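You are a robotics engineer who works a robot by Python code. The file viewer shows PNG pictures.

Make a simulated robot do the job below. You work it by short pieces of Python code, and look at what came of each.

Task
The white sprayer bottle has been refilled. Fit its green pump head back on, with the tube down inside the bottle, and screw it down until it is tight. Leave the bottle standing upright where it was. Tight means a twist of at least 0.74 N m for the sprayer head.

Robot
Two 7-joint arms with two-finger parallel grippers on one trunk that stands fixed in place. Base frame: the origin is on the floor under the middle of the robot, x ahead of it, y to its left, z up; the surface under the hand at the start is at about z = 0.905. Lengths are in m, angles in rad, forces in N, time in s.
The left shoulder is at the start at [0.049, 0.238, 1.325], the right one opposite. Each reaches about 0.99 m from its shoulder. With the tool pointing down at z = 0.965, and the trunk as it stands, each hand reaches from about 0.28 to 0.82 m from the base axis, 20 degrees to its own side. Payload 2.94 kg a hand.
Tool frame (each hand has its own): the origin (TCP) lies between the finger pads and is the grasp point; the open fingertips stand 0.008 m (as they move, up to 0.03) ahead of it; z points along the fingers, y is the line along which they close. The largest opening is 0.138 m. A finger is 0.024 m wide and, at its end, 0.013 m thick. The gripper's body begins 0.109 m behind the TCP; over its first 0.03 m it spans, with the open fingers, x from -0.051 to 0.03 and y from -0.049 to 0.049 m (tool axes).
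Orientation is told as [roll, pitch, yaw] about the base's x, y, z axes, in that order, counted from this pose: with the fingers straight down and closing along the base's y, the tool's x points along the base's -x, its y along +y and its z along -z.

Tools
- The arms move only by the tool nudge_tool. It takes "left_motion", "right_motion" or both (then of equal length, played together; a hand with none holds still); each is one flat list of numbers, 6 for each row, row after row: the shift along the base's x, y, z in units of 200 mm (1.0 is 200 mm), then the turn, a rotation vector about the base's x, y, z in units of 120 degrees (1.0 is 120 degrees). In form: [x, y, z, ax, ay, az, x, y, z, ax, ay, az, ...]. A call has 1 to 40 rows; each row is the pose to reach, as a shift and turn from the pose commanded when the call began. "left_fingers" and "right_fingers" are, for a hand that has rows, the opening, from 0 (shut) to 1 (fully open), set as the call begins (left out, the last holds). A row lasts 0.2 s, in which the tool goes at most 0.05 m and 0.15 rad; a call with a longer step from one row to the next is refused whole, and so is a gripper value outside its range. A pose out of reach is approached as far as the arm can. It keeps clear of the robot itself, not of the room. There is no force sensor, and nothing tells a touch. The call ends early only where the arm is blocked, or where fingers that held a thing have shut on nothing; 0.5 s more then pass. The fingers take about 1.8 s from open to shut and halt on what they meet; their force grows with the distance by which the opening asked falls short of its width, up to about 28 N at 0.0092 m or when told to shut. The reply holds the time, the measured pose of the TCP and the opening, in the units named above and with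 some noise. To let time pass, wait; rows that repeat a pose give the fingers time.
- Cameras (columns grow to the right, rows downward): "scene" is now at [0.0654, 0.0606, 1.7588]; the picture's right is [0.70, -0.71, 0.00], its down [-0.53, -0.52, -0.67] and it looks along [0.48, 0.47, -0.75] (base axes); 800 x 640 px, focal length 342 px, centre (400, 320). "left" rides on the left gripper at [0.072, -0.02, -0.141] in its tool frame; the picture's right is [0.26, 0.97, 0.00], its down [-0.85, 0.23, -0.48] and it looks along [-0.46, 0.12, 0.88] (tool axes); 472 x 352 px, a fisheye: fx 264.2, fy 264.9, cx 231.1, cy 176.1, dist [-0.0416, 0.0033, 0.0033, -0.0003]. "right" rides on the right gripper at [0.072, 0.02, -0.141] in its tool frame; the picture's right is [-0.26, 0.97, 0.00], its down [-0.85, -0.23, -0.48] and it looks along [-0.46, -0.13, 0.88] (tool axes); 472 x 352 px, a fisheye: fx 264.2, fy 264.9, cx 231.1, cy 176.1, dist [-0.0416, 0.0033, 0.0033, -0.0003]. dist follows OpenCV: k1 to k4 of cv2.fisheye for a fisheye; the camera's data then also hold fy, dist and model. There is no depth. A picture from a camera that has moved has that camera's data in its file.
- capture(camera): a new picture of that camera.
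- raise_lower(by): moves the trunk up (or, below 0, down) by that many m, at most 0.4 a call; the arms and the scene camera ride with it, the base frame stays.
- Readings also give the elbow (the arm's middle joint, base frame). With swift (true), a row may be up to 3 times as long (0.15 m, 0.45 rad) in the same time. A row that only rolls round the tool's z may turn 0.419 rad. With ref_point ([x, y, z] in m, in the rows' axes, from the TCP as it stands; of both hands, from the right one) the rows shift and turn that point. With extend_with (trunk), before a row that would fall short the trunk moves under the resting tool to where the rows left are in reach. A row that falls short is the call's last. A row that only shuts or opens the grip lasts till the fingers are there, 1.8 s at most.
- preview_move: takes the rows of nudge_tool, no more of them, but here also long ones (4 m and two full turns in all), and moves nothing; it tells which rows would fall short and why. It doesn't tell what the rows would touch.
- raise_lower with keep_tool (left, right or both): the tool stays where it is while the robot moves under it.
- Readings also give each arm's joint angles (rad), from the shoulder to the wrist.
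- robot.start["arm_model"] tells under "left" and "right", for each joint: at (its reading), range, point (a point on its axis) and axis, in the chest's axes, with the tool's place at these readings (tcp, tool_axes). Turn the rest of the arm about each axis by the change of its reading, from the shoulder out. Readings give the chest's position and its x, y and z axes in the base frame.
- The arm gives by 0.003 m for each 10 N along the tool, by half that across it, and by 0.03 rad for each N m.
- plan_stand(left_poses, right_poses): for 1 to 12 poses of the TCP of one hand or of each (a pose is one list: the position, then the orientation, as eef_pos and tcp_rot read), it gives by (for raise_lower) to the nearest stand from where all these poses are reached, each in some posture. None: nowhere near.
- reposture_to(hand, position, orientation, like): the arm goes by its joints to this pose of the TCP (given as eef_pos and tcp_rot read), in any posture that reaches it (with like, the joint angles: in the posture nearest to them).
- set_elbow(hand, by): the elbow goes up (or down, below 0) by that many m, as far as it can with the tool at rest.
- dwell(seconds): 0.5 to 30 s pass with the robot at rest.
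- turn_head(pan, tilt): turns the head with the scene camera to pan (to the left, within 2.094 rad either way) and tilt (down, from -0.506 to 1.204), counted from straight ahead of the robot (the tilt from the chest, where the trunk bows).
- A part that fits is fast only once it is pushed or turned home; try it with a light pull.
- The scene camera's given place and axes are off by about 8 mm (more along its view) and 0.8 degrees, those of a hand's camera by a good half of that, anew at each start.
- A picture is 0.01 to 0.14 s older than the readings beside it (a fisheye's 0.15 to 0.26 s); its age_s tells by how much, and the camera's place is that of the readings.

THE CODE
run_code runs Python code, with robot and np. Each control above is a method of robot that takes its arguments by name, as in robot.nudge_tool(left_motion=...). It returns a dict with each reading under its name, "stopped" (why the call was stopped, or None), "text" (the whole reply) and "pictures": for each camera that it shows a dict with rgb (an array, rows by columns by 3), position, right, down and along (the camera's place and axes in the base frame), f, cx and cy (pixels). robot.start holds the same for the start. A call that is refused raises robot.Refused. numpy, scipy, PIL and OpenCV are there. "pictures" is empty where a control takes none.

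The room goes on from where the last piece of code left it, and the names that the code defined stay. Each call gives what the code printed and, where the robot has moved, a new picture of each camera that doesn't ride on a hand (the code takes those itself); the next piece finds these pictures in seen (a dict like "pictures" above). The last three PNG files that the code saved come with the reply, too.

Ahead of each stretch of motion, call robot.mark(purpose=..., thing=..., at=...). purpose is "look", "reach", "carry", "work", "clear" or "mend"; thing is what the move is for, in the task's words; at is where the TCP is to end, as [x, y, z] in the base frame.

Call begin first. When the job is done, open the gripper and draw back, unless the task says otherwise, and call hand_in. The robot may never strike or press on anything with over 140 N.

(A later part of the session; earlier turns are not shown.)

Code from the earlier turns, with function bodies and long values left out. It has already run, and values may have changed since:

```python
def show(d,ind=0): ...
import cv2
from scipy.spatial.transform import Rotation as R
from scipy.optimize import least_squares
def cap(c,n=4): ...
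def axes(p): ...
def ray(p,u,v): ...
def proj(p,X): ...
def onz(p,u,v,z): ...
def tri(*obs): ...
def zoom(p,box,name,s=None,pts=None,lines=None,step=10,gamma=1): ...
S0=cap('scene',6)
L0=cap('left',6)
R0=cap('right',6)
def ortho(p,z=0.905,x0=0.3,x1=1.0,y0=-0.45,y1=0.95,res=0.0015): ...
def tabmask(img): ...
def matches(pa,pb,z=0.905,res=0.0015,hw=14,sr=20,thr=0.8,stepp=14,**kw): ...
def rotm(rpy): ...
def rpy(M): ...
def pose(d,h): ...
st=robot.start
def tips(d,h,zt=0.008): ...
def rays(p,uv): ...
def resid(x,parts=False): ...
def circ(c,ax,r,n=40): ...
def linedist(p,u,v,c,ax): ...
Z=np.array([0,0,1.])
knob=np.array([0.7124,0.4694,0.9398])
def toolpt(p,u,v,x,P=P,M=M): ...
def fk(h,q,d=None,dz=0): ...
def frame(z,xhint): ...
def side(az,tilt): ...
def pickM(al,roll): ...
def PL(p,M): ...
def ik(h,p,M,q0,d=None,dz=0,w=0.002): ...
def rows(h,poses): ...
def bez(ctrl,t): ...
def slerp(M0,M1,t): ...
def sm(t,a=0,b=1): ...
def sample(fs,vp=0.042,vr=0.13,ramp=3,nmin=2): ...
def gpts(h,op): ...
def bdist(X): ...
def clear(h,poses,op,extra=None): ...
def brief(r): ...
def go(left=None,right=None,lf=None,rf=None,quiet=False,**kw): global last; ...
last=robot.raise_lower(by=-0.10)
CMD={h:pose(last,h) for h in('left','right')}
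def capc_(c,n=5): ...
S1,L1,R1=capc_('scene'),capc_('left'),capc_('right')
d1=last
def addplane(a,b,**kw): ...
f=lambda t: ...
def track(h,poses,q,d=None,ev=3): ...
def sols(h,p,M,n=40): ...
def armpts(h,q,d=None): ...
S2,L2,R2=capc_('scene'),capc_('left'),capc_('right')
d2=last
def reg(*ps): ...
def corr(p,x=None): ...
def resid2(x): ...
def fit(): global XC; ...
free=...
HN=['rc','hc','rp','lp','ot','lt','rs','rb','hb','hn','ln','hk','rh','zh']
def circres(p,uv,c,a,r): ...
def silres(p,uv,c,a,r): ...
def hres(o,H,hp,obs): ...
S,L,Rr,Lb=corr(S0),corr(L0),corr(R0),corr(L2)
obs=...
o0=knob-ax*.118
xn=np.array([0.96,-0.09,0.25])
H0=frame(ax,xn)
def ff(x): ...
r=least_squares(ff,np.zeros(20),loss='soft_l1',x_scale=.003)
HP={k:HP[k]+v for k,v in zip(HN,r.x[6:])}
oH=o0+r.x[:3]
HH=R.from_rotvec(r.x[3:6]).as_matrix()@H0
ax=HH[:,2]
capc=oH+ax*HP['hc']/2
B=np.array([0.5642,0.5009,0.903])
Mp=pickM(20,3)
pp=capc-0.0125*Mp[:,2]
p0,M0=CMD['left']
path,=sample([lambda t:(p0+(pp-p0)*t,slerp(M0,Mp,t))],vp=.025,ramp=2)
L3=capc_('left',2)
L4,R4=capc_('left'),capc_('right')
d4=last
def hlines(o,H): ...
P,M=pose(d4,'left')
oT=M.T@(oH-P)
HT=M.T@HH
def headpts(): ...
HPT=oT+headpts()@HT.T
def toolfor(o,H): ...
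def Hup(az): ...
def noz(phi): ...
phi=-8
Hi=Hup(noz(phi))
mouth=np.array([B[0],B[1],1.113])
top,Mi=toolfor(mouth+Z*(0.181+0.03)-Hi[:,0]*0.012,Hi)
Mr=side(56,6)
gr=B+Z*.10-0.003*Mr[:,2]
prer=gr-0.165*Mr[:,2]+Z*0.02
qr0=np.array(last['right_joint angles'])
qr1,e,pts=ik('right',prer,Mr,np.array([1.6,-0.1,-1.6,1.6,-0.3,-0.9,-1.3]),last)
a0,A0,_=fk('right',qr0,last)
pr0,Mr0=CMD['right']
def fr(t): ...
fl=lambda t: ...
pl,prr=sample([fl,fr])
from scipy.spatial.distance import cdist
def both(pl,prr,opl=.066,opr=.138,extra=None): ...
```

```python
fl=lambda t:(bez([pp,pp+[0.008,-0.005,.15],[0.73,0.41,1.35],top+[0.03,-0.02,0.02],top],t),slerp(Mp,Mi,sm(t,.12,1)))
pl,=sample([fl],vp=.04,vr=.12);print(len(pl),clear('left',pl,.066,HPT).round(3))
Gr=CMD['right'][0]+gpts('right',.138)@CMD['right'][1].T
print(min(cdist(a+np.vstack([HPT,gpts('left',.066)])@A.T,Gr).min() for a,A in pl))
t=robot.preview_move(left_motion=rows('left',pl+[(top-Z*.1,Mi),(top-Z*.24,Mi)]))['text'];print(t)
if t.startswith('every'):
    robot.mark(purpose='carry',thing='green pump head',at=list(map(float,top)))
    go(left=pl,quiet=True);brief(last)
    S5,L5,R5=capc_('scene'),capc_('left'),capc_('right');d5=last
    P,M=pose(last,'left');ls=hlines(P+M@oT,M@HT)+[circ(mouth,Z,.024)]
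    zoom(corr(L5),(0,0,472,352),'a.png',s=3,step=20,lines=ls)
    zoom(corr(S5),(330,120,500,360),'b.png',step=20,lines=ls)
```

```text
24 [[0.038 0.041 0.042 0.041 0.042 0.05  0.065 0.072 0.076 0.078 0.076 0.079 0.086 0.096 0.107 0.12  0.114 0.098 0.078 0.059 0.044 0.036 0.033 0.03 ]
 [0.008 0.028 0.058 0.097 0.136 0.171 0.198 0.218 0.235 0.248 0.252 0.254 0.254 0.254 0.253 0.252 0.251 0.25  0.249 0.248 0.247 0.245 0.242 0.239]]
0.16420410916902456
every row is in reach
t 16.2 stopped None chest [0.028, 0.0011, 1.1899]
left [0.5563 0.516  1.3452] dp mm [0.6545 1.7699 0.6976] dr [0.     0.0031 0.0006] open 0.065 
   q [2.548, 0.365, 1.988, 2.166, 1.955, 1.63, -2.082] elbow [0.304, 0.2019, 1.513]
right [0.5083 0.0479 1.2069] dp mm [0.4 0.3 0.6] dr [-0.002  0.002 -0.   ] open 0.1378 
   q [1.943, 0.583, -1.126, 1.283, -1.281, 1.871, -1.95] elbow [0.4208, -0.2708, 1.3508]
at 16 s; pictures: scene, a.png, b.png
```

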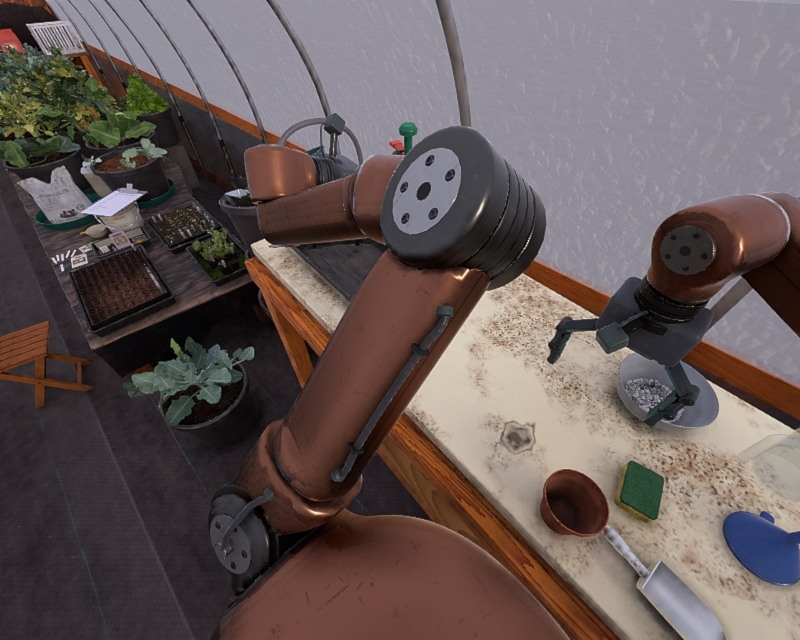

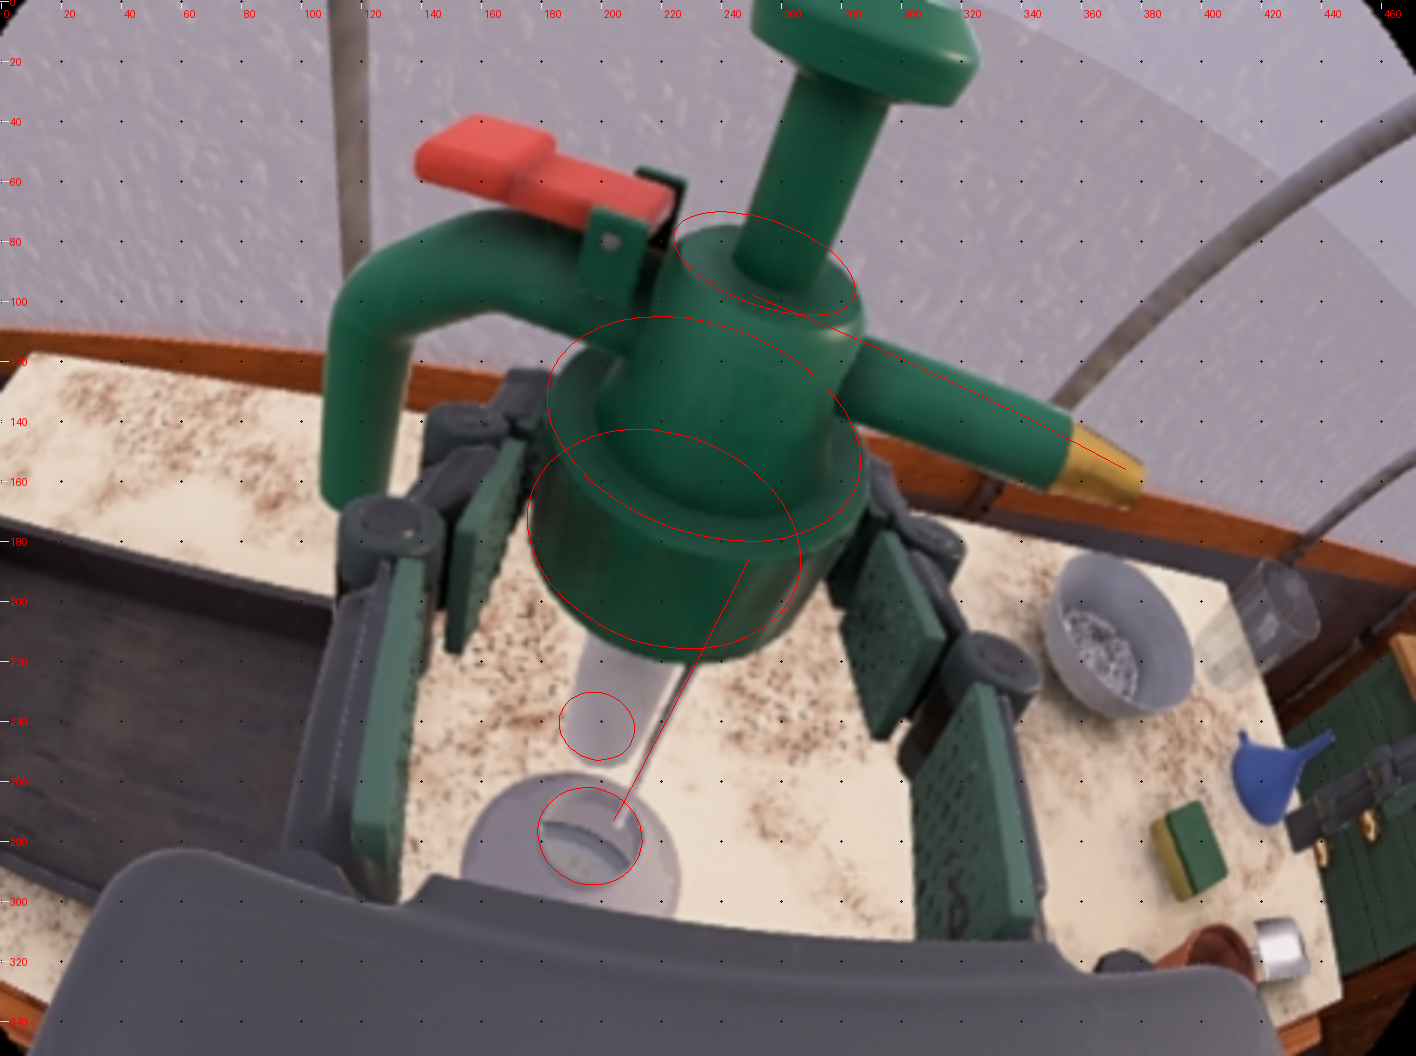

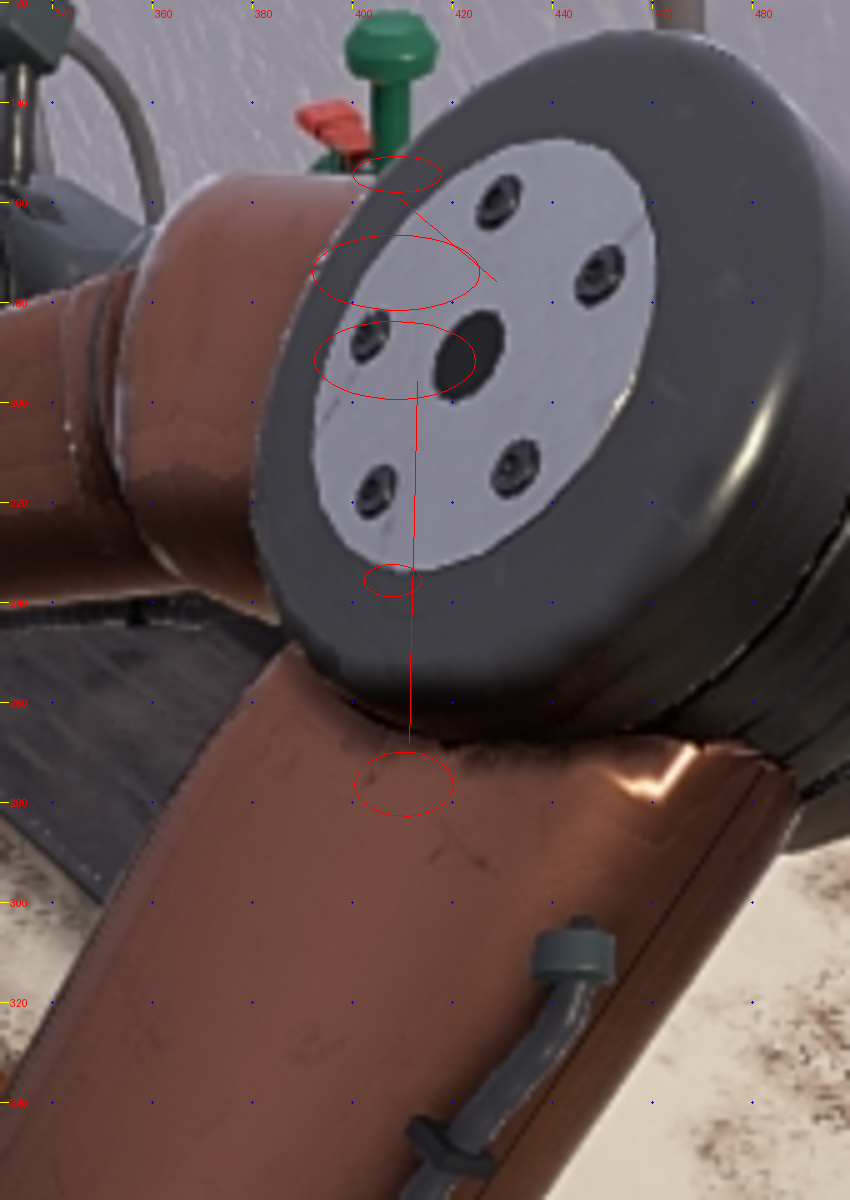

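```python
potc,e=tri((corr(S0),566,501),(corr(R0),178.5,63.5),(corr(S1),574.5,503),(corr(R1),164.5,68));print('pot rim',potc,e)
POT=np.vstack([circ(potc,Z,r_,24) for r_ in(.055,.03)])
prer=gr-0.175*Mr[:,2]+Z*0.03
for q3 in (-1.66,-1.9,-2.1):
    qr1,e,pts=ik('right',prer,Mr,np.array([1.5+(-1.66-q3)*.9,0.1,q3,1.7,-0.3,-0.9,-1.3+(-1.66-q3)]),last);print(qr1,e,pts[3])
    qr0=np.array(last['right_joint angles']);out=[]
    Lp=np.vstack([CMD['left'][0]+np.vstack([HPT,gpts('left',.066)])@CMD['left'][1].T]);La=armpts('left',last['left_joint angles'])
    qs=[qr0+(qr1-qr0)*s for s in np.linspace(0,1,11)];q=qr1
    for s in (.33,.66,1): q=ik('right',prer+(gr-prer)*s,Mr,q,last)[0];qs.append(q)
    for q in qs:
        a,A,_=fk('right',q,last);G=a+gpts('right',.138)@A.T;ar=armpts('right',q)
        out.append([bdist(G),cdist(G,Lp).min(),cdist(np.vstack([G,ar]),La).min()-.1,cdist(ar,POT).min()-.045,ar[:,2].min()-.045-.904])
    print(np.array(out).T.round(3),q)
```

```text
pot rim [ 0.4363 -0.0342  0.9805] [array([-1.2,  0.5]), array([-0.7,  0.3]), array([-0.3, -1.4]), array([-0.9,  0.7])]
[ 1.4782  0.2019 -1.6417  1.8245 -0.3539 -0.9872 -1.2951] 3.3310546573274912e-06 [ 0.4331 -0.188   1.1223]
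[[0.347 0.273 0.217 0.183 0.164 0.148 0.132 0.114 0.101 0.097 0.123 0.07  0.027 0.009]
 [0.315 0.274 0.236 0.195 0.169 0.149 0.132 0.119 0.12  0.142 0.191 0.156 0.138 0.122]
 [0.081 0.082 0.091 0.086 0.087 0.095 0.101 0.113 0.132 0.137 0.131 0.157 0.194 0.238]
 [0.339 0.325 0.307 0.273 0.233 0.191 0.149 0.112 0.079 0.05  0.029 0.025 0.025 0.029]
 [0.266 0.265 0.264 0.263 0.263 0.256 0.21  0.168 0.13  0.096 0.067 0.052 0.037 0.024]] [ 1.4687 -0.1939 -1.5863  0.9476 -0.5202 -0.5244 -1.0769]
[ 1.7038  0.2043 -1.8131  1.8278 -0.3376 -1.0374 -1.0128] 3.900563497633329e-06 [ 0.439  -0.1652  1.2017]
[[0.347 0.272 0.215 0.179 0.157 0.139 0.122 0.105 0.09  0.093 0.123 0.07  0.027 0.009]
 [0.315 0.271 0.233 0.191 0.163 0.144 0.128 0.117 0.117 0.142 0.191 0.156 0.138 0.122]
 [0.081 0.076 0.08  0.078 0.081 0.086 0.094 0.11  0.129 0.129 0.131 0.157 0.194 0.238]
 [0.339 0.328 0.316 0.292 0.254 0.214 0.175 0.138 0.105 0.076 0.054 0.056 0.062 0.067]
 [0.266 0.266 0.265 0.265 0.264 0.264 0.228 0.185 0.145 0.108 0.074 0.06  0.046 0.034]] [ 1.6331 -0.1828 -1.79    0.9591 -0.4622 -0.5787 -0.8171]
[ 1.8901  0.1758 -1.9539  1.8309 -0.313  -1.0769 -0.7824] 4.582698770724332e-06 [ 0.4284 -0.1368  1.2637]
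[[0.347 0.271 0.213 0.175 0.151 0.134 0.116 0.096 0.082 0.09  0.123 0.07  0.027 0.009]
 [0.315 0.268 0.23  0.187 0.161 0.144 0.129 0.119 0.117 0.143 0.191 0.156 0.138 0.122]
 [0.081 0.07  0.069 0.071 0.075 0.079 0.091 0.109 0.117 0.123 0.131 0.157 0.194 0.238]
 [0.339 0.331 0.322 0.305 0.269 0.231 0.193 0.157 0.124 0.094 0.068 0.078 0.089 0.096]
 [0.266 0.266 0.266 0.266 0.266 0.266 0.24  0.197 0.156 0.118 0.083 0.069 0.056 0.044]] [ 1.766  -0.1962 -1.9549  0.9691 -0.4047 -0.6184 -0.6143]
at 16 s; pictures: none, as the robot has not moved
```

```python
Mr=side(56,8);gr=B+Z*.104-0.003*Mr[:,2];prer=gr-0.17*Mr[:,2]+Z*0.03
qr1,e,pts=ik('right',prer,Mr,np.array([1.82,0.19,-1.9,1.83,-0.32,-1.05,-0.87]),last);print(qr1,e,pts[3])
robot.mark(purpose='reach',thing='white sprayer bottle',at=list(map(float,gr)))
last=robot.reposture_to(hand='right',position=list(map(float,prer)),orientation=list(map(float,rpy(Mr))),like=list(map(float,qr1)))
CMD['right']=(prer,Mr);print(last['text']);brief(last)
S6,L6,R6=capc_('scene'),capc_('left'),capc_('right');d6=last
P,M=pose(last,'left');ls=hlines(P+M@oT,M@HT)+[circ(mouth,Z,.024),circ(B+Z*.14,Z,.06),circ(B+Z*.01,Z,.06)]
zoom(corr(R6),(0,0,472,352),'a.png',s=3,step=20,lines=ls)
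```

```text
[ 1.8563  0.1989 -1.8821  1.836  -0.2568 -1.025  -0.8875] 2.2013095148991865e-06 [ 0.4322 -0.1472  1.2559]
time_s: 20.6
left_eef_pos: [0.5562, 0.5157, 1.3455]
left_tcp_rot: [0.011, 1.225, 3.013]
left_opening: 0.065
left_joint angles: [2.548, 0.365, 1.99, 2.168, 1.955, 1.628, -2.082]
left_elbow: [0.3036, 0.1973, 1.5138]
right_eef_pos: [0.4694, 0.3586, 1.0591]
right_tcp_rot: [0.01, 1.432, -2.154]
right_opening: 0.1378
right_joint angles: [1.866, 0.195, -1.894, 1.833, -0.26, -1.025, -0.873]
right_elbow: [0.4302, -0.1466, 1.2581]
trunk travel left (down, up): [-0.362, 0.372]
chest position: [0.0277, 0.0003, 1.1924]
chest axes: [[0.997, 0.0, -0.0775], [0.0, 1.0, -0.0003], [0.0775, 0.0003, 0.997]]
head pan, tilt: [0.777, 0.84]
t 20.6 stopped None chest [0.0277, 0.0003, 1.1924]
left [0.5562 0.5157 1.3455] dp mm [0.5545 1.4699 0.9976] dr [-0.0006  0.0032  0.0007] open 0.065 
   q [2.548, 0.365, 1.99, 2.168, 1.955, 1.628, -2.082] elbow [0.3036, 0.1973, 1.5138]
right [0.4694 0.3586 1.0591] dp mm [ 0.9989 -0.2723 -1.9769] dr [-0.0001 -0.0016  0.0003] open 0.1378 
   q [1.866, 0.195, -1.894, 1.833, -0.26, -1.025, -0.873] elbow [0.4302, -0.1466, 1.2581]
at 21 s; pictures: scene, a.png
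```

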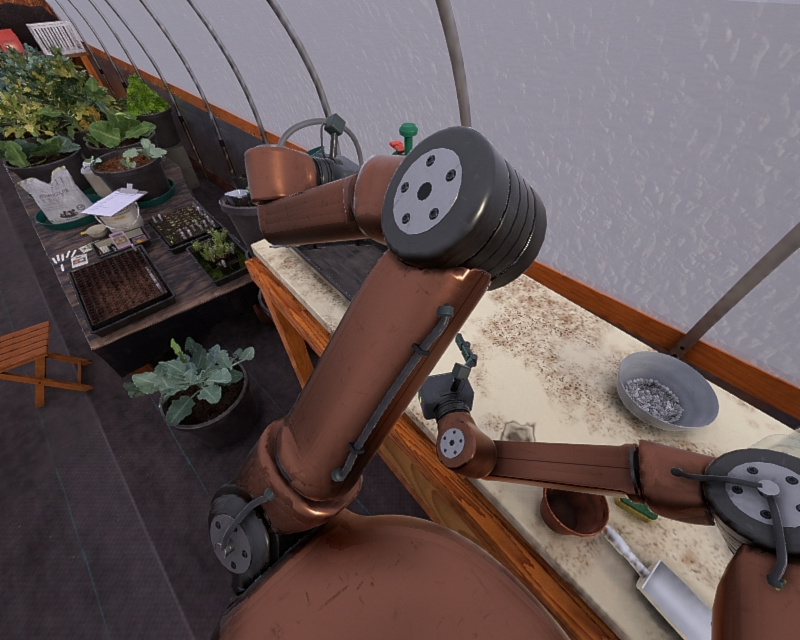

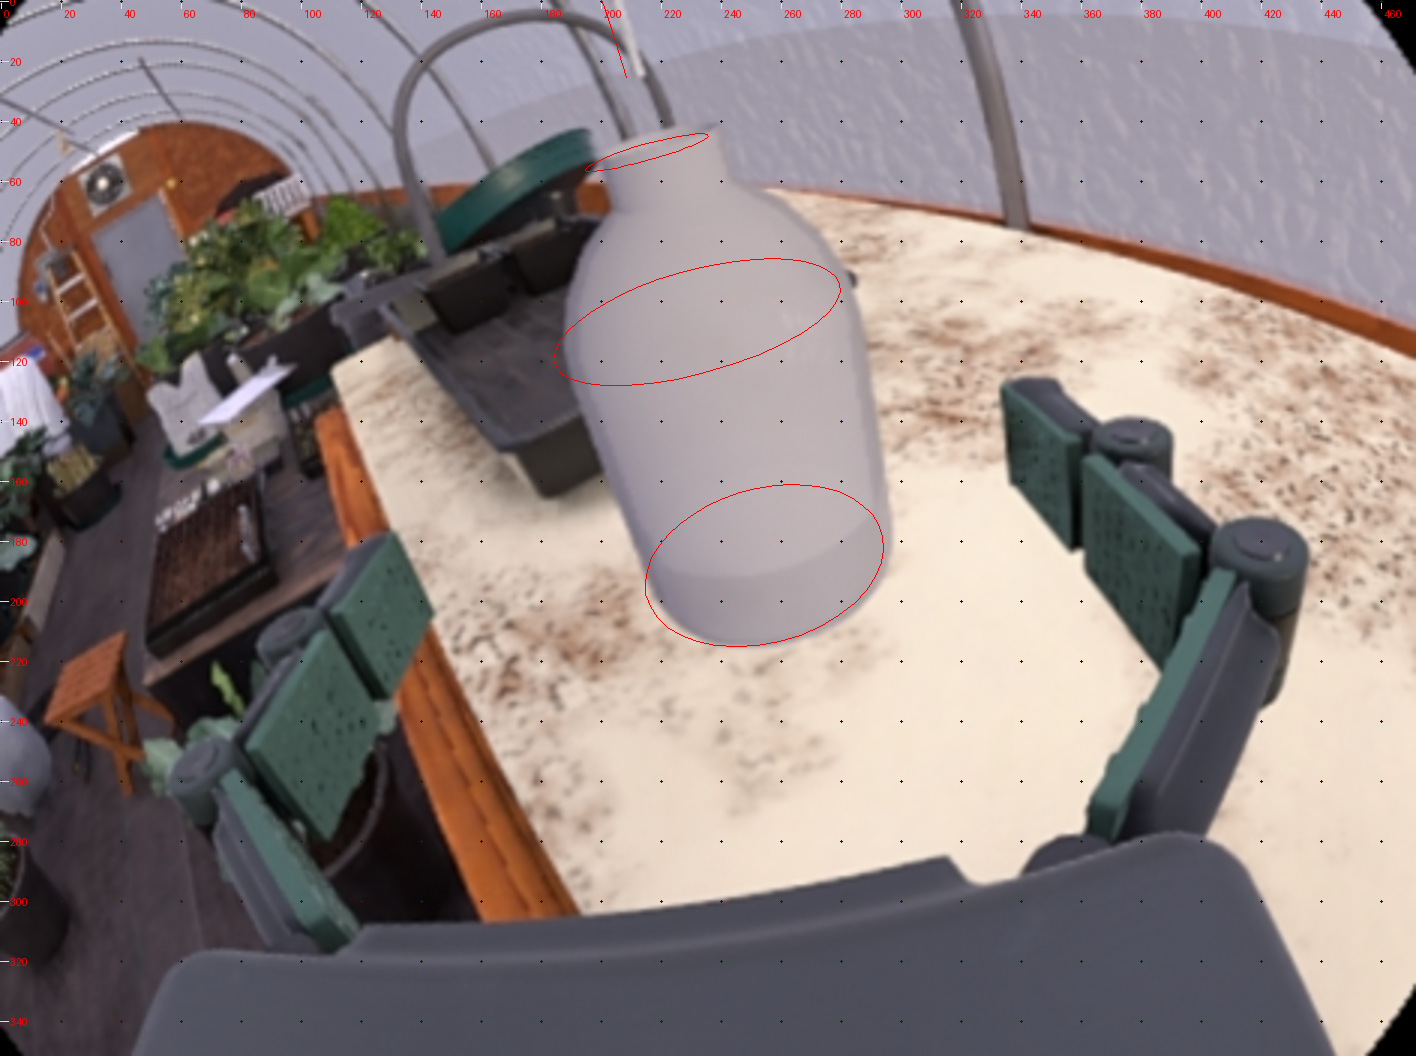

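```python
reg(L3,L6,R6,S6)
for a,b in((S1,L6),(S6,L6),(S0,R6),(L0,R6),(L2,L3),(S6,R6),(L2,L6),(L2,R6),(S1,S6)): addplane(a,b)
free.append([(L6,205.5,275.3),(R6,213,24.7)])
fit()
for o in free: print(tri(*[(corr(p),u,v) for p,u,v in o]))
zoom(corr(R6),(170,0,310,220),'a.png',s=6)
zoom(corr(L6),(145,205,245,310),'b.png',s=10,gamma=1.8)
```

```text
50 [ 1.8342 -1.7694  0.    ]
38 [ 2.1223 -0.4444  0.    ]
103 [ 4.1232 -4.6213  0.    ]
61 [ 5.8837 -4.2474  0.    ]
169 [ 0.6248 -2.8469  0.    ]
52 [ 2.3793 -4.5833  0.    ]
52 [ 2.1588 -3.0931  0.    ]
70 [ 4.0399 -5.0216  0.    ]
197 [ 0.2064 -0.1993  0.    ]
[[-0.0043  0.003  -0.0037  0.0095 -0.0135 -0.002 ]
 [ 0.      0.0007  0.0021 -0.0099  0.0072  0.001 ]
 [-0.0006  0.0005 -0.0044  0.     -0.0036 -0.0053]] [-0.0023 -0.0003 -0.0004  0.0012]
[0.56, 0.6, 0.45, 0.44, 0.5, 0.35, 0.05, 0.07, 0.08, 0.03, 0.04, 0.1, 0.05, 0.11, 0.09, 0.07, 0.06, 0.07, 0.06, 0.11, 0.12, 0.06, 0.11, 0.05, 0.02, 0.58, 0.62, 0.01, 0.33]
[0.0012 0.001  0.0009 0.0013 0.0015 0.0012 0.0005 0.0006 0.0008 0.001  0.001  0.0011 0.0006 0.0006 0.0008 0.0015 0.0013 0.0014 0.0008 0.0002 0.0007
 0.0003]
(array([0.7073, 0.1709, 0.9419]), [array([0.3, 0.1]), array([0.3, 0.5]), array([-0.8, -0.6])])
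(array([0.772 , 0.409 , 0.9532]), [array([-0.4,  0.3]), array([0.4, 0.6]), array([ 0.1, -0.5]), array([0.9, 1.9])])
(array([0.5646, 0.5006, 1.1137]), [array([-0.,  0.]), array([0., 0.])])
(array([0.5589, 0.4918, 1.1413]), [array([ 0.2, -0.3]), array([-0.3,  0.2])])
at 21 s; pictures: a.png, b.png
```

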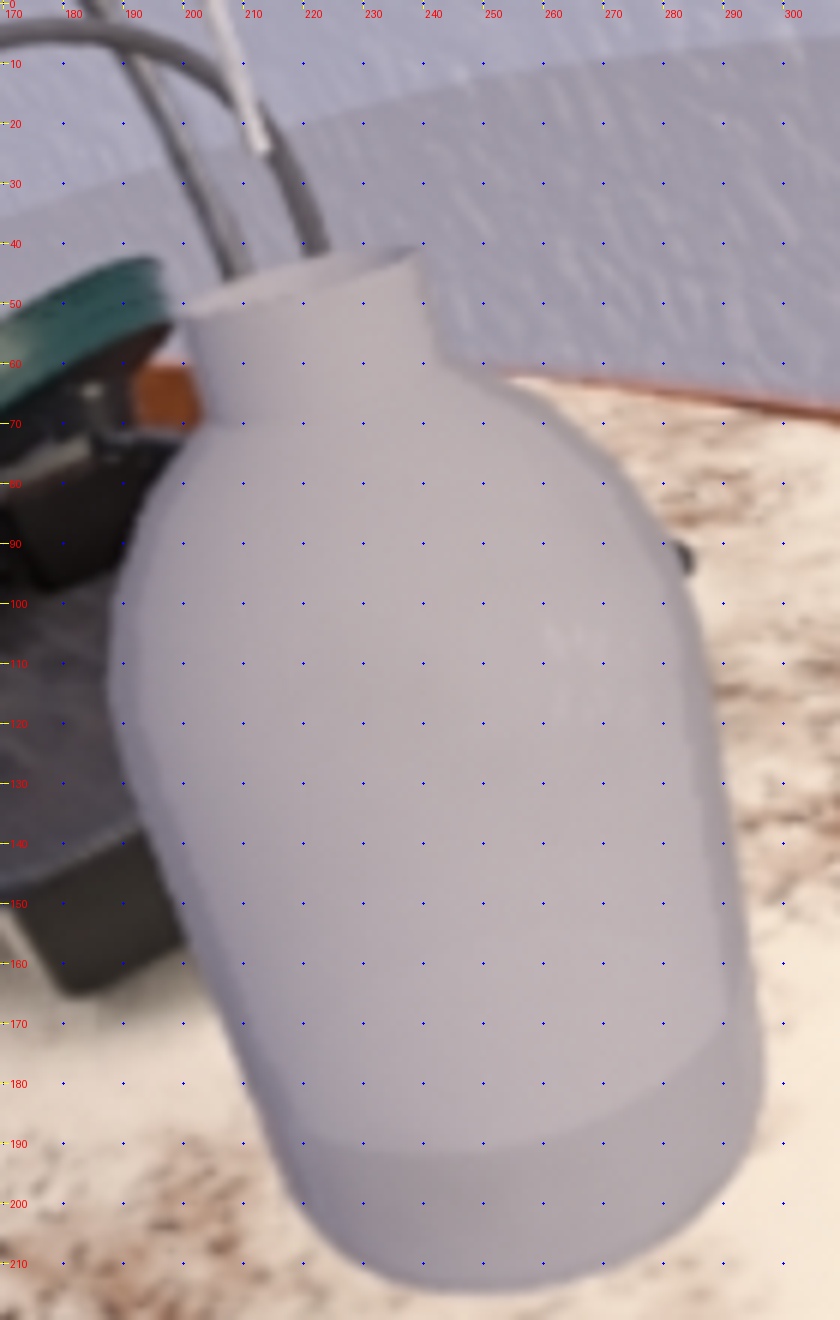

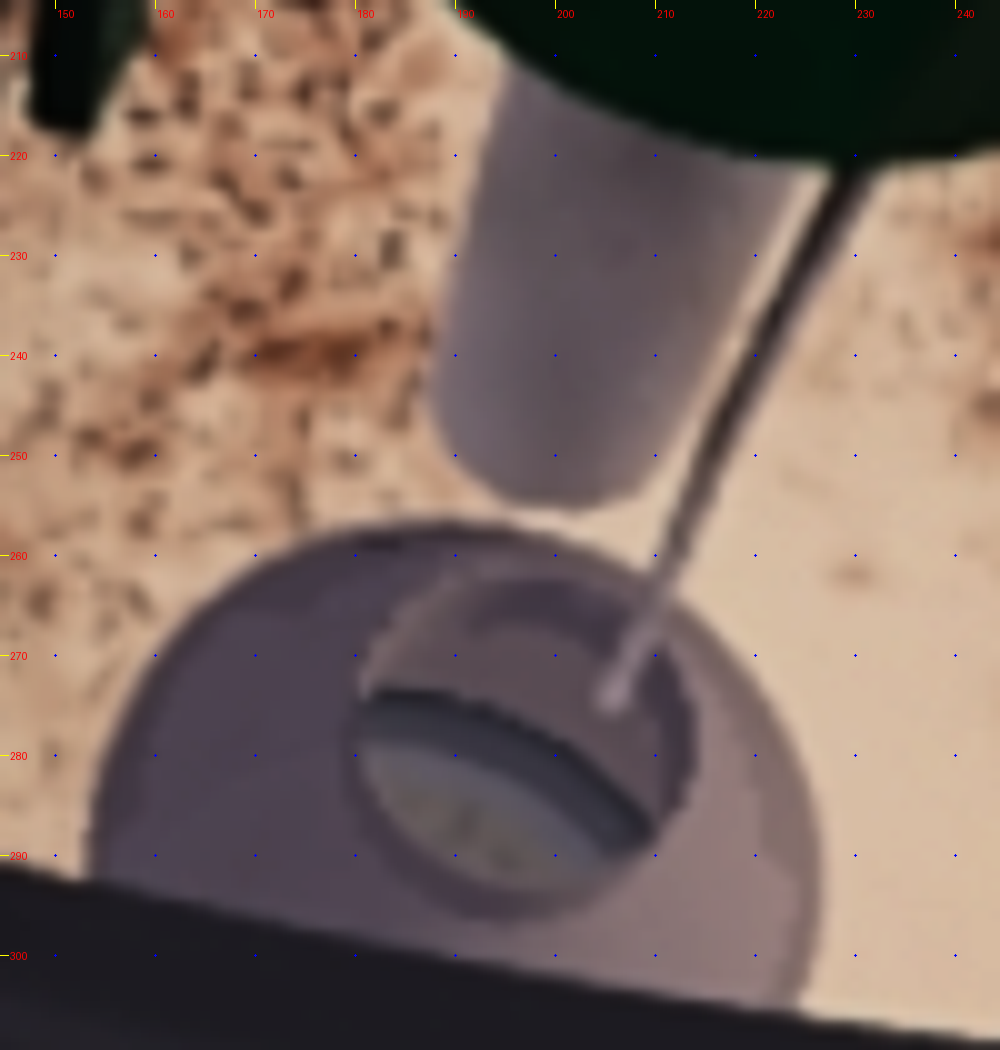

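```python
print(XC[22:].reshape(-1,6)*1000)
Rc,Lc=corr(R6),corr(L6)
bobs=[(Rc,'sil','R',[(190.5,128),(198.5,151),(207,171),(215,192),(287,110),(290.7,132),(294.5,158),(296.7,175)]),
(Rc,'sil','rn',[(200.5,57),(203,67),(240,46),(242.5,57)]),
(Rc,'circ',('rn','h'),[(198.5,51.5),(210,45.8),(220,42.7),(230,40.8),(239,40.7),(220,48.8),(230,45.5)]),
(Lc,'circ',('ri','h'),[(180.3,276),(183,267),(188,262),(214,277),(212,285),(205,291.5),(196,293.5),(186,289.5),(181.5,283),(210,267.5)]),
(corr(S0),'sil','R',[(398.6,345),(437.3,343)]),(corr(S0),'pt',(0,'h'),(419.6,298.4)),(corr(L0),'pt',(0,'h'),(114.5,253.5))]
BN=['R','rn','ri','h'];BP=dict(R=.06,rn=.024,ri=.023,h=.21)
r=least_squares(lambda x:hres(B+[x[0],x[1],0],np.eye(3),{k:BP[k]+v for k,v in zip(BN,x[2:])},bobs),np.zeros(6),x_scale=.002)
B=B+[r.x[0],r.x[1],0];BP={k:BP[k]+v for k,v in zip(BN,r.x[2:])};print(B,BP,r.fun.round(1))
for u,v in [(203.5,70),(243.5,59),(194,82),(258,64),(272,76),(283,94),(188,102)]: print(np.round(linedist(Rc,u,v,B,Z),4))
# bottle axis in right tool frame, using the fixed mount
def mount(h,prs):
    ps=[];Ms=[]
    for p,d in prs:
        P,M=pose(d,h);ps.append(M.T@(p['position']-P));Ms.append(M.T@axes(p).T)
    print(np.array(ps)*1000)
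    return np.mean(ps,0),R.from_matrix(Ms).mean().as_matrix()
MT={'left':mount('left',[(L0,st),(L1,d1),(L2,d2),(L4,d4),(L5,d5),(L6,d6)]),'right':mount('right',[(R0,st),(R1,d1),(R2,d2),(R4,d4),(R5,d5),(R6,d6)])}
def camat(p,P=np.zeros(3),M=np.eye(3)):
    q=dict(p);q.pop('id',None);t,A=MT[p['cam']];q['position']=P+M@t;q['right'],q['down'],q['along']=(M@A).T;return corr(q)
Rk=camat(R6,*pose(d6,'right'))
print([np.round(linedist(Rk,u,v,B,Z),4) for u,v in bobs[0][3]])
```

```text
[[ -0.3651  -0.0502  -0.2784   0.172   -0.0463  -0.2867]
 [  0.0481  -0.3073  -0.8233  -0.2369  -0.0632  -0.0377]
 [  0.6535  -0.5859  -0.4771   1.027    0.4704  -0.0755]
 [  0.381    0.1004   0.3977   0.0306  -0.1503   0.1636]
 [ -0.1673   0.1284   0.943    0.85     1.6749   0.1401]
 [  0.156    0.2561  -0.0698   0.6598   1.0758   0.6628]
 [ -0.6141   0.4827  -0.2722  -1.3606  -0.5947   1.5464]
 [  0.3996  -0.4271   0.1166   0.5403  -0.4721  -1.3091]
 [  0.2933   0.1667   0.155   -0.4529   0.1973  -0.1707]
 [ -1.0248   0.3121   0.4236  -6.7458  -2.6024 -13.3871]
 [ -0.089    0.0054  -0.1347   0.0219  -0.0793   0.0664]]
[0.5636 0.4995 0.903 ] {'R': np.float64(0.06075670903545549), 'rn': np.float64(0.023373058517615182), 'ri': np.float64(0.02351366757486929), 'h': np.float64(0.21205433326584536)} [ 0.1  0.5 -0.3 -0.3 -0.   0.1  0.1  0.1  0.1  0.6 -0.4 -0.8  0.3  0.1  0.2  0.  -0.   0.6  0.3 -0.8 -0.   1.1  0.4 -0.2 -0.5 -0.   0.  -0.5  0.7
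 -0.5  0.1  0.   0.  -0.6  0. ]
[-0.0246  0.1891]
[0.023  0.1895]
[-0.0391  0.1791]
[0.0378 0.1802]
[0.0507 0.1631]
[0.0593 0.139 ]
[-0.0532  0.1587]
[[  72.1377  -20.2723 -142.0722]
 [  71.9377  -20.3721 -141.972 ]
 [  72.5882  -19.4606 -140.3384]
 [  72.9857  -19.861  -140.9047]
 [  72.1088  -18.3403 -141.6672]
 [  72.0237  -18.3741 -141.6481]]
[[  72.0358   19.5277 -141.9444]
 [  71.5373   18.6282 -140.7434]
 [  72.8188   18.445  -141.1372]
 [  72.8187   18.3452 -141.037 ]
 [  72.8187   18.345  -141.137 ]
 [  74.2195   19.0136 -141.444 ]]
[array([-0.0567,  0.1272]), array([-0.0576,  0.0938]), array([-0.0566,  0.061 ]), array([-0.0568,  0.0235]), array([0.0645, 0.1178]), array([0.0644, 0.0867]), array([0.0642, 0.0462]), array([0.0639, 0.0168])]
at 21 s; pictures: none, as the robot has not moved
```

```python
R7=capc_('right')
print(R7['position']-R6['position'],axes(R7)-axes(R6),R7['age_s'])
g=lambda p:cv2.cvtColor(p['rgb'],cv2.COLOR_RGB2GRAY)
pts=cv2.goodFeaturesToTrack(g(R6),30,0.05,20);p2,ok,_=cv2.calcOpticalFlowPyrLK(g(R6),g(R7),pts,None)
print(np.c_[pts[:,0],(p2-pts)[:,0]].round(2)[:12])
for d,h in((st,'right'),(d1,'right'),(d6,'right'),(st,'left'),(d2,'left'),(d4,'left'),(d6,'left')):
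    a,A,_=fk(h,d[h+'_joint angles'],d);P,M=pose(d,h);print(h,(a-P)*1000,R.from_matrix(A@M.T).as_rotvec()*1000)
e=XC[22+6*R6['id']:][:6];P,M=pose(d6,'right');print('rot err in tool',M.T@axes(R6).T@e[3:],'base',axes(R6).T@e[3:],axes(R6).T@e[:3])
for p,d,h in((R0,st,'right'),(R1,d1,'right'),(R6,d6,'right'),(L0,st,'left'),(L2,d2,'left'),(L4,d4,'left'),(L6,d6,'left')):
    P,M=pose(d,h);print(h,R.from_matrix(M.T@axes(p).T@MT[h][1].T).as_rotvec()*1000)
```

```text
[0. 0. 0.] [[0. 0. 0.]
 [0. 0. 0.]
 [0. 0. 0.]] 0.226
[[ 34.    60.    -0.01  -0.03]
 [360.   184.    -0.07   0.09]
 [ 70.   163.     0.    -0.04]
 [ 77.   119.    -0.     0.07]
 [ 14.   143.    -0.09  -0.06]
 [ 64.    81.    -0.09   0.02]
 [  1.     8.     0.07   0.01]
 [ 58.   127.     0.04   0.08]
 [ 85.    65.     0.11  -0.05]
 [406.   174.    -0.04  -0.15]
 [196.    60.     0.19  -0.14]
 [360.   277.    -0.08  -0.05]]
right [-0.5392  0.18    0.7285] [1.577  2.6488 1.1751]
right [ 0.8385 -0.8937  0.7933] [1.5747 1.1887 1.4705]
right [-1.4181 -0.2099  2.6919] [-2.307  -1.3759  1.9086]
left [-1.1421  0.7413  1.5406] [ 0.9382 -0.0425  1.8811]
left [-0.5619  0.2876 -0.6243] [-0.0186  0.7665  0.1308]
left [0.0086 0.1713 0.79  ] [-1.1121 -0.2365 -0.2725]
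left [-1.1882 -1.5968  0.4743] [-1.7987  0.5956 -0.182 ]
rot err in tool [ 0.0101 -0.0042 -0.0105] base [-0.0086 -0.0051  0.0115] [-0.0008  0.0008 -0.0002]
right [ 1.7772  0.6668 -0.7659]
right [ 1.3806  1.     -0.9159]
right [ 2.3798 -0.4093  1.6269]
left [ 0.539   2.1473 -0.969 ]
left [ 1.3636 -1.1273 -0.1097]
left [ 0.4336 -0.9506  1.2342]
left [-1.5963 -0.3458 -0.432 ]
at 21 s; pictures: none, as the robot has not moved
```

```python
mouth=B+Z*BP['h'];gr=B+Z*.104-0.002*Mr[:,2];p0,_=CMD['right']
path,=sample([lambda t:(bez([p0,gr-Mr[:,2]*.09,gr],t),Mr)],vp=.028,ramp=2)
t=robot.preview_move(right_motion=rows('right',path))['text'];print(t)
if t.startswith('every'):
    robot.mark(purpose='reach',thing='white sprayer bottle',at=list(map(float,gr)))
    go(right=path,quiet=True);brief(last)
    R8,L8=capc_('right'),capc_('left');d8=last
    bl=lambda B:[circ(B+Z*BP['h'],Z,BP['rn']),circ(B+Z*.189,Z,BP['rn']),circ(B+Z*.13,Z,BP['R']),circ(B+Z*.07,Z,BP['R']),circ(B+Z*.01,Z,BP['R'])]
    zoom(corr(R8),(0,0,472,352),'a.png',s=3,step=20,lines=bl(B))
```

```text
every row is in reach
t 23.0 stopped None chest [0.0278, 0.0005, 1.1921]
left [0.5562 0.5159 1.3453] dp mm [0.5545 1.6699 0.7976] dr [-0.0006  0.0032  0.0017] open 0.065 
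   q [2.548, 0.365, 1.988, 2.168, 1.955, 1.628, -2.082] elbow [0.3036, 0.1973, 1.5138]
right [0.5645 0.4975 1.0061] dp mm [ 2.0408 -0.3845 -1.1783] dr [-0.0023 -0.0013 -0.0026] open 0.1378 
   q [1.74, -0.178, -1.89, 0.993, -0.358, -0.586, -0.737] elbow [0.3831, -0.0372, 1.1709]
at 23 s; pictures: scene, a.png
```

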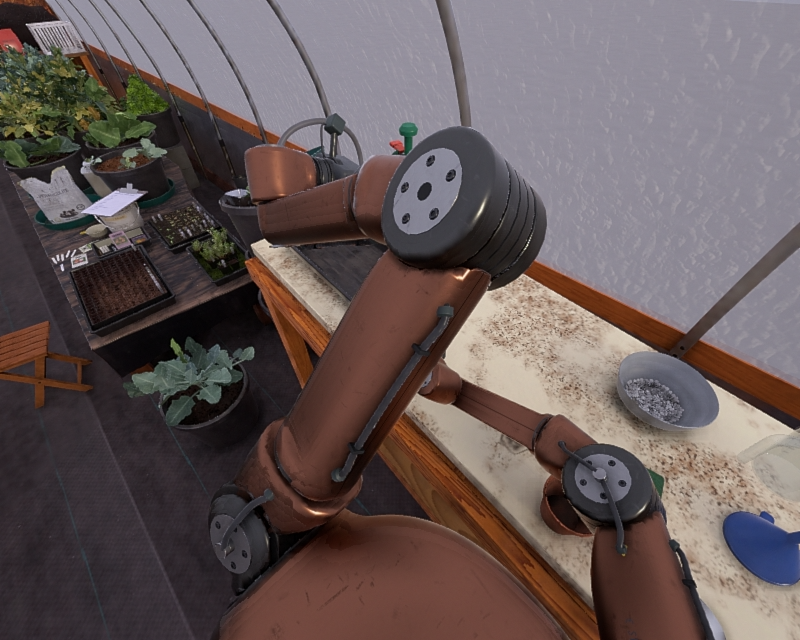

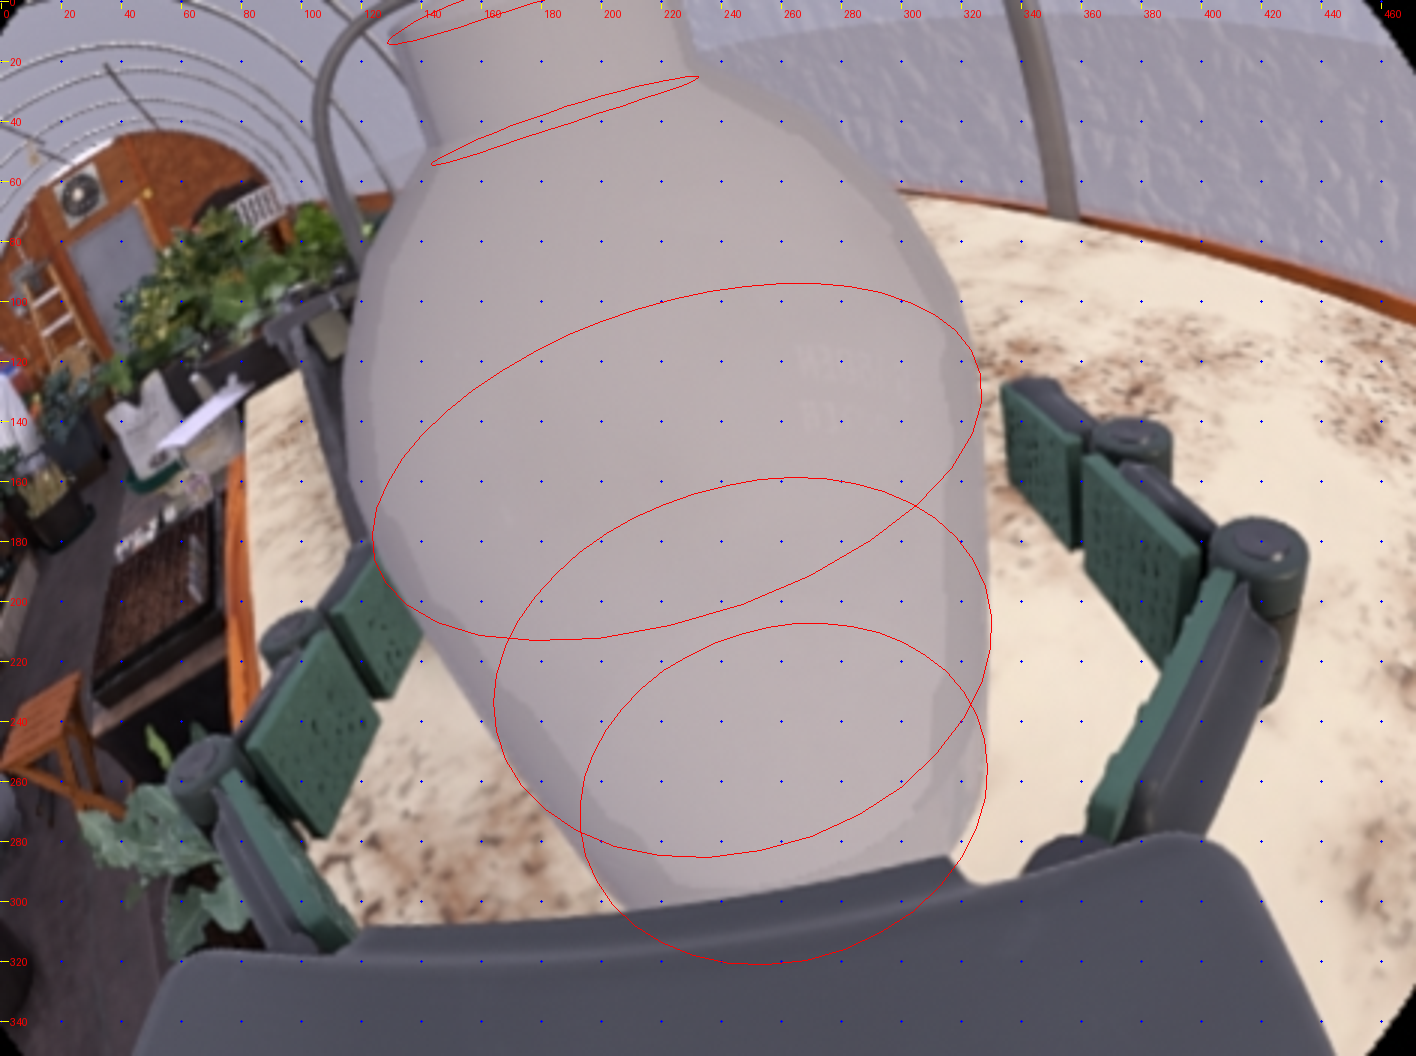

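```python
Rt=camat(R8);P,M=pose(d8,'right');zt=M.T@Z
sil=[(121,172),(130,196),(141,214),(160,242),(180,270),(200,295),(326.5,130),(328.5,170),(329.5,200),(329,230)]
r=least_squares(lambda x:silres(Rt,sil,np.array([0,x[0],x[1]]),zt,BP['R']),[0,0]);print(r.x,r.fun.round(1))
off=r.x[0]
gr2=gr+Mr[:,1]*np.clip(off,-.004,.004)
go(right=[(gr2,Mr)]*5,rf=0,quiet=True);brief(last)
R9,L9=capc_('right'),capc_('left');d9=last
zoom(corr(R9),(0,0,472,352),'a.png',s=2,step=20,lines=bl(B))
zoom(corr(L9),(145,205,245,310),'b.png',s=10,gamma=1.8)
zoom(corr(L9),(100,0,390,290),'c.png',s=4,gamma=.7)
```

```text
[-0.002   0.0034] [-3.2  1.   1.1  0.8  0.7  0.   0.2 -0.2  0.1 -0.2]
t 24.0 stopped None chest [0.0276, 0.0003, 1.1921]
left [0.556  0.5156 1.3455] dp mm [0.3545 1.3699 0.9976] dr [0.     0.0031 0.0026] open 0.065 
   q [2.548, 0.365, 1.988, 2.168, 1.955, 1.628, -2.082] elbow [0.3036, 0.1973, 1.5138]
right [0.562  0.4997 1.008 ] dp mm [1.2062 0.6921 0.7217] dr [-0.0009 -0.0011  0.0013] open 0.1192 
   q [1.74, -0.182, -1.89, 0.991, -0.353, -0.586, -0.74] elbow [0.3822, -0.0379, 1.1717]
at 24 s; pictures: scene, a.png, b.png, c.png
```

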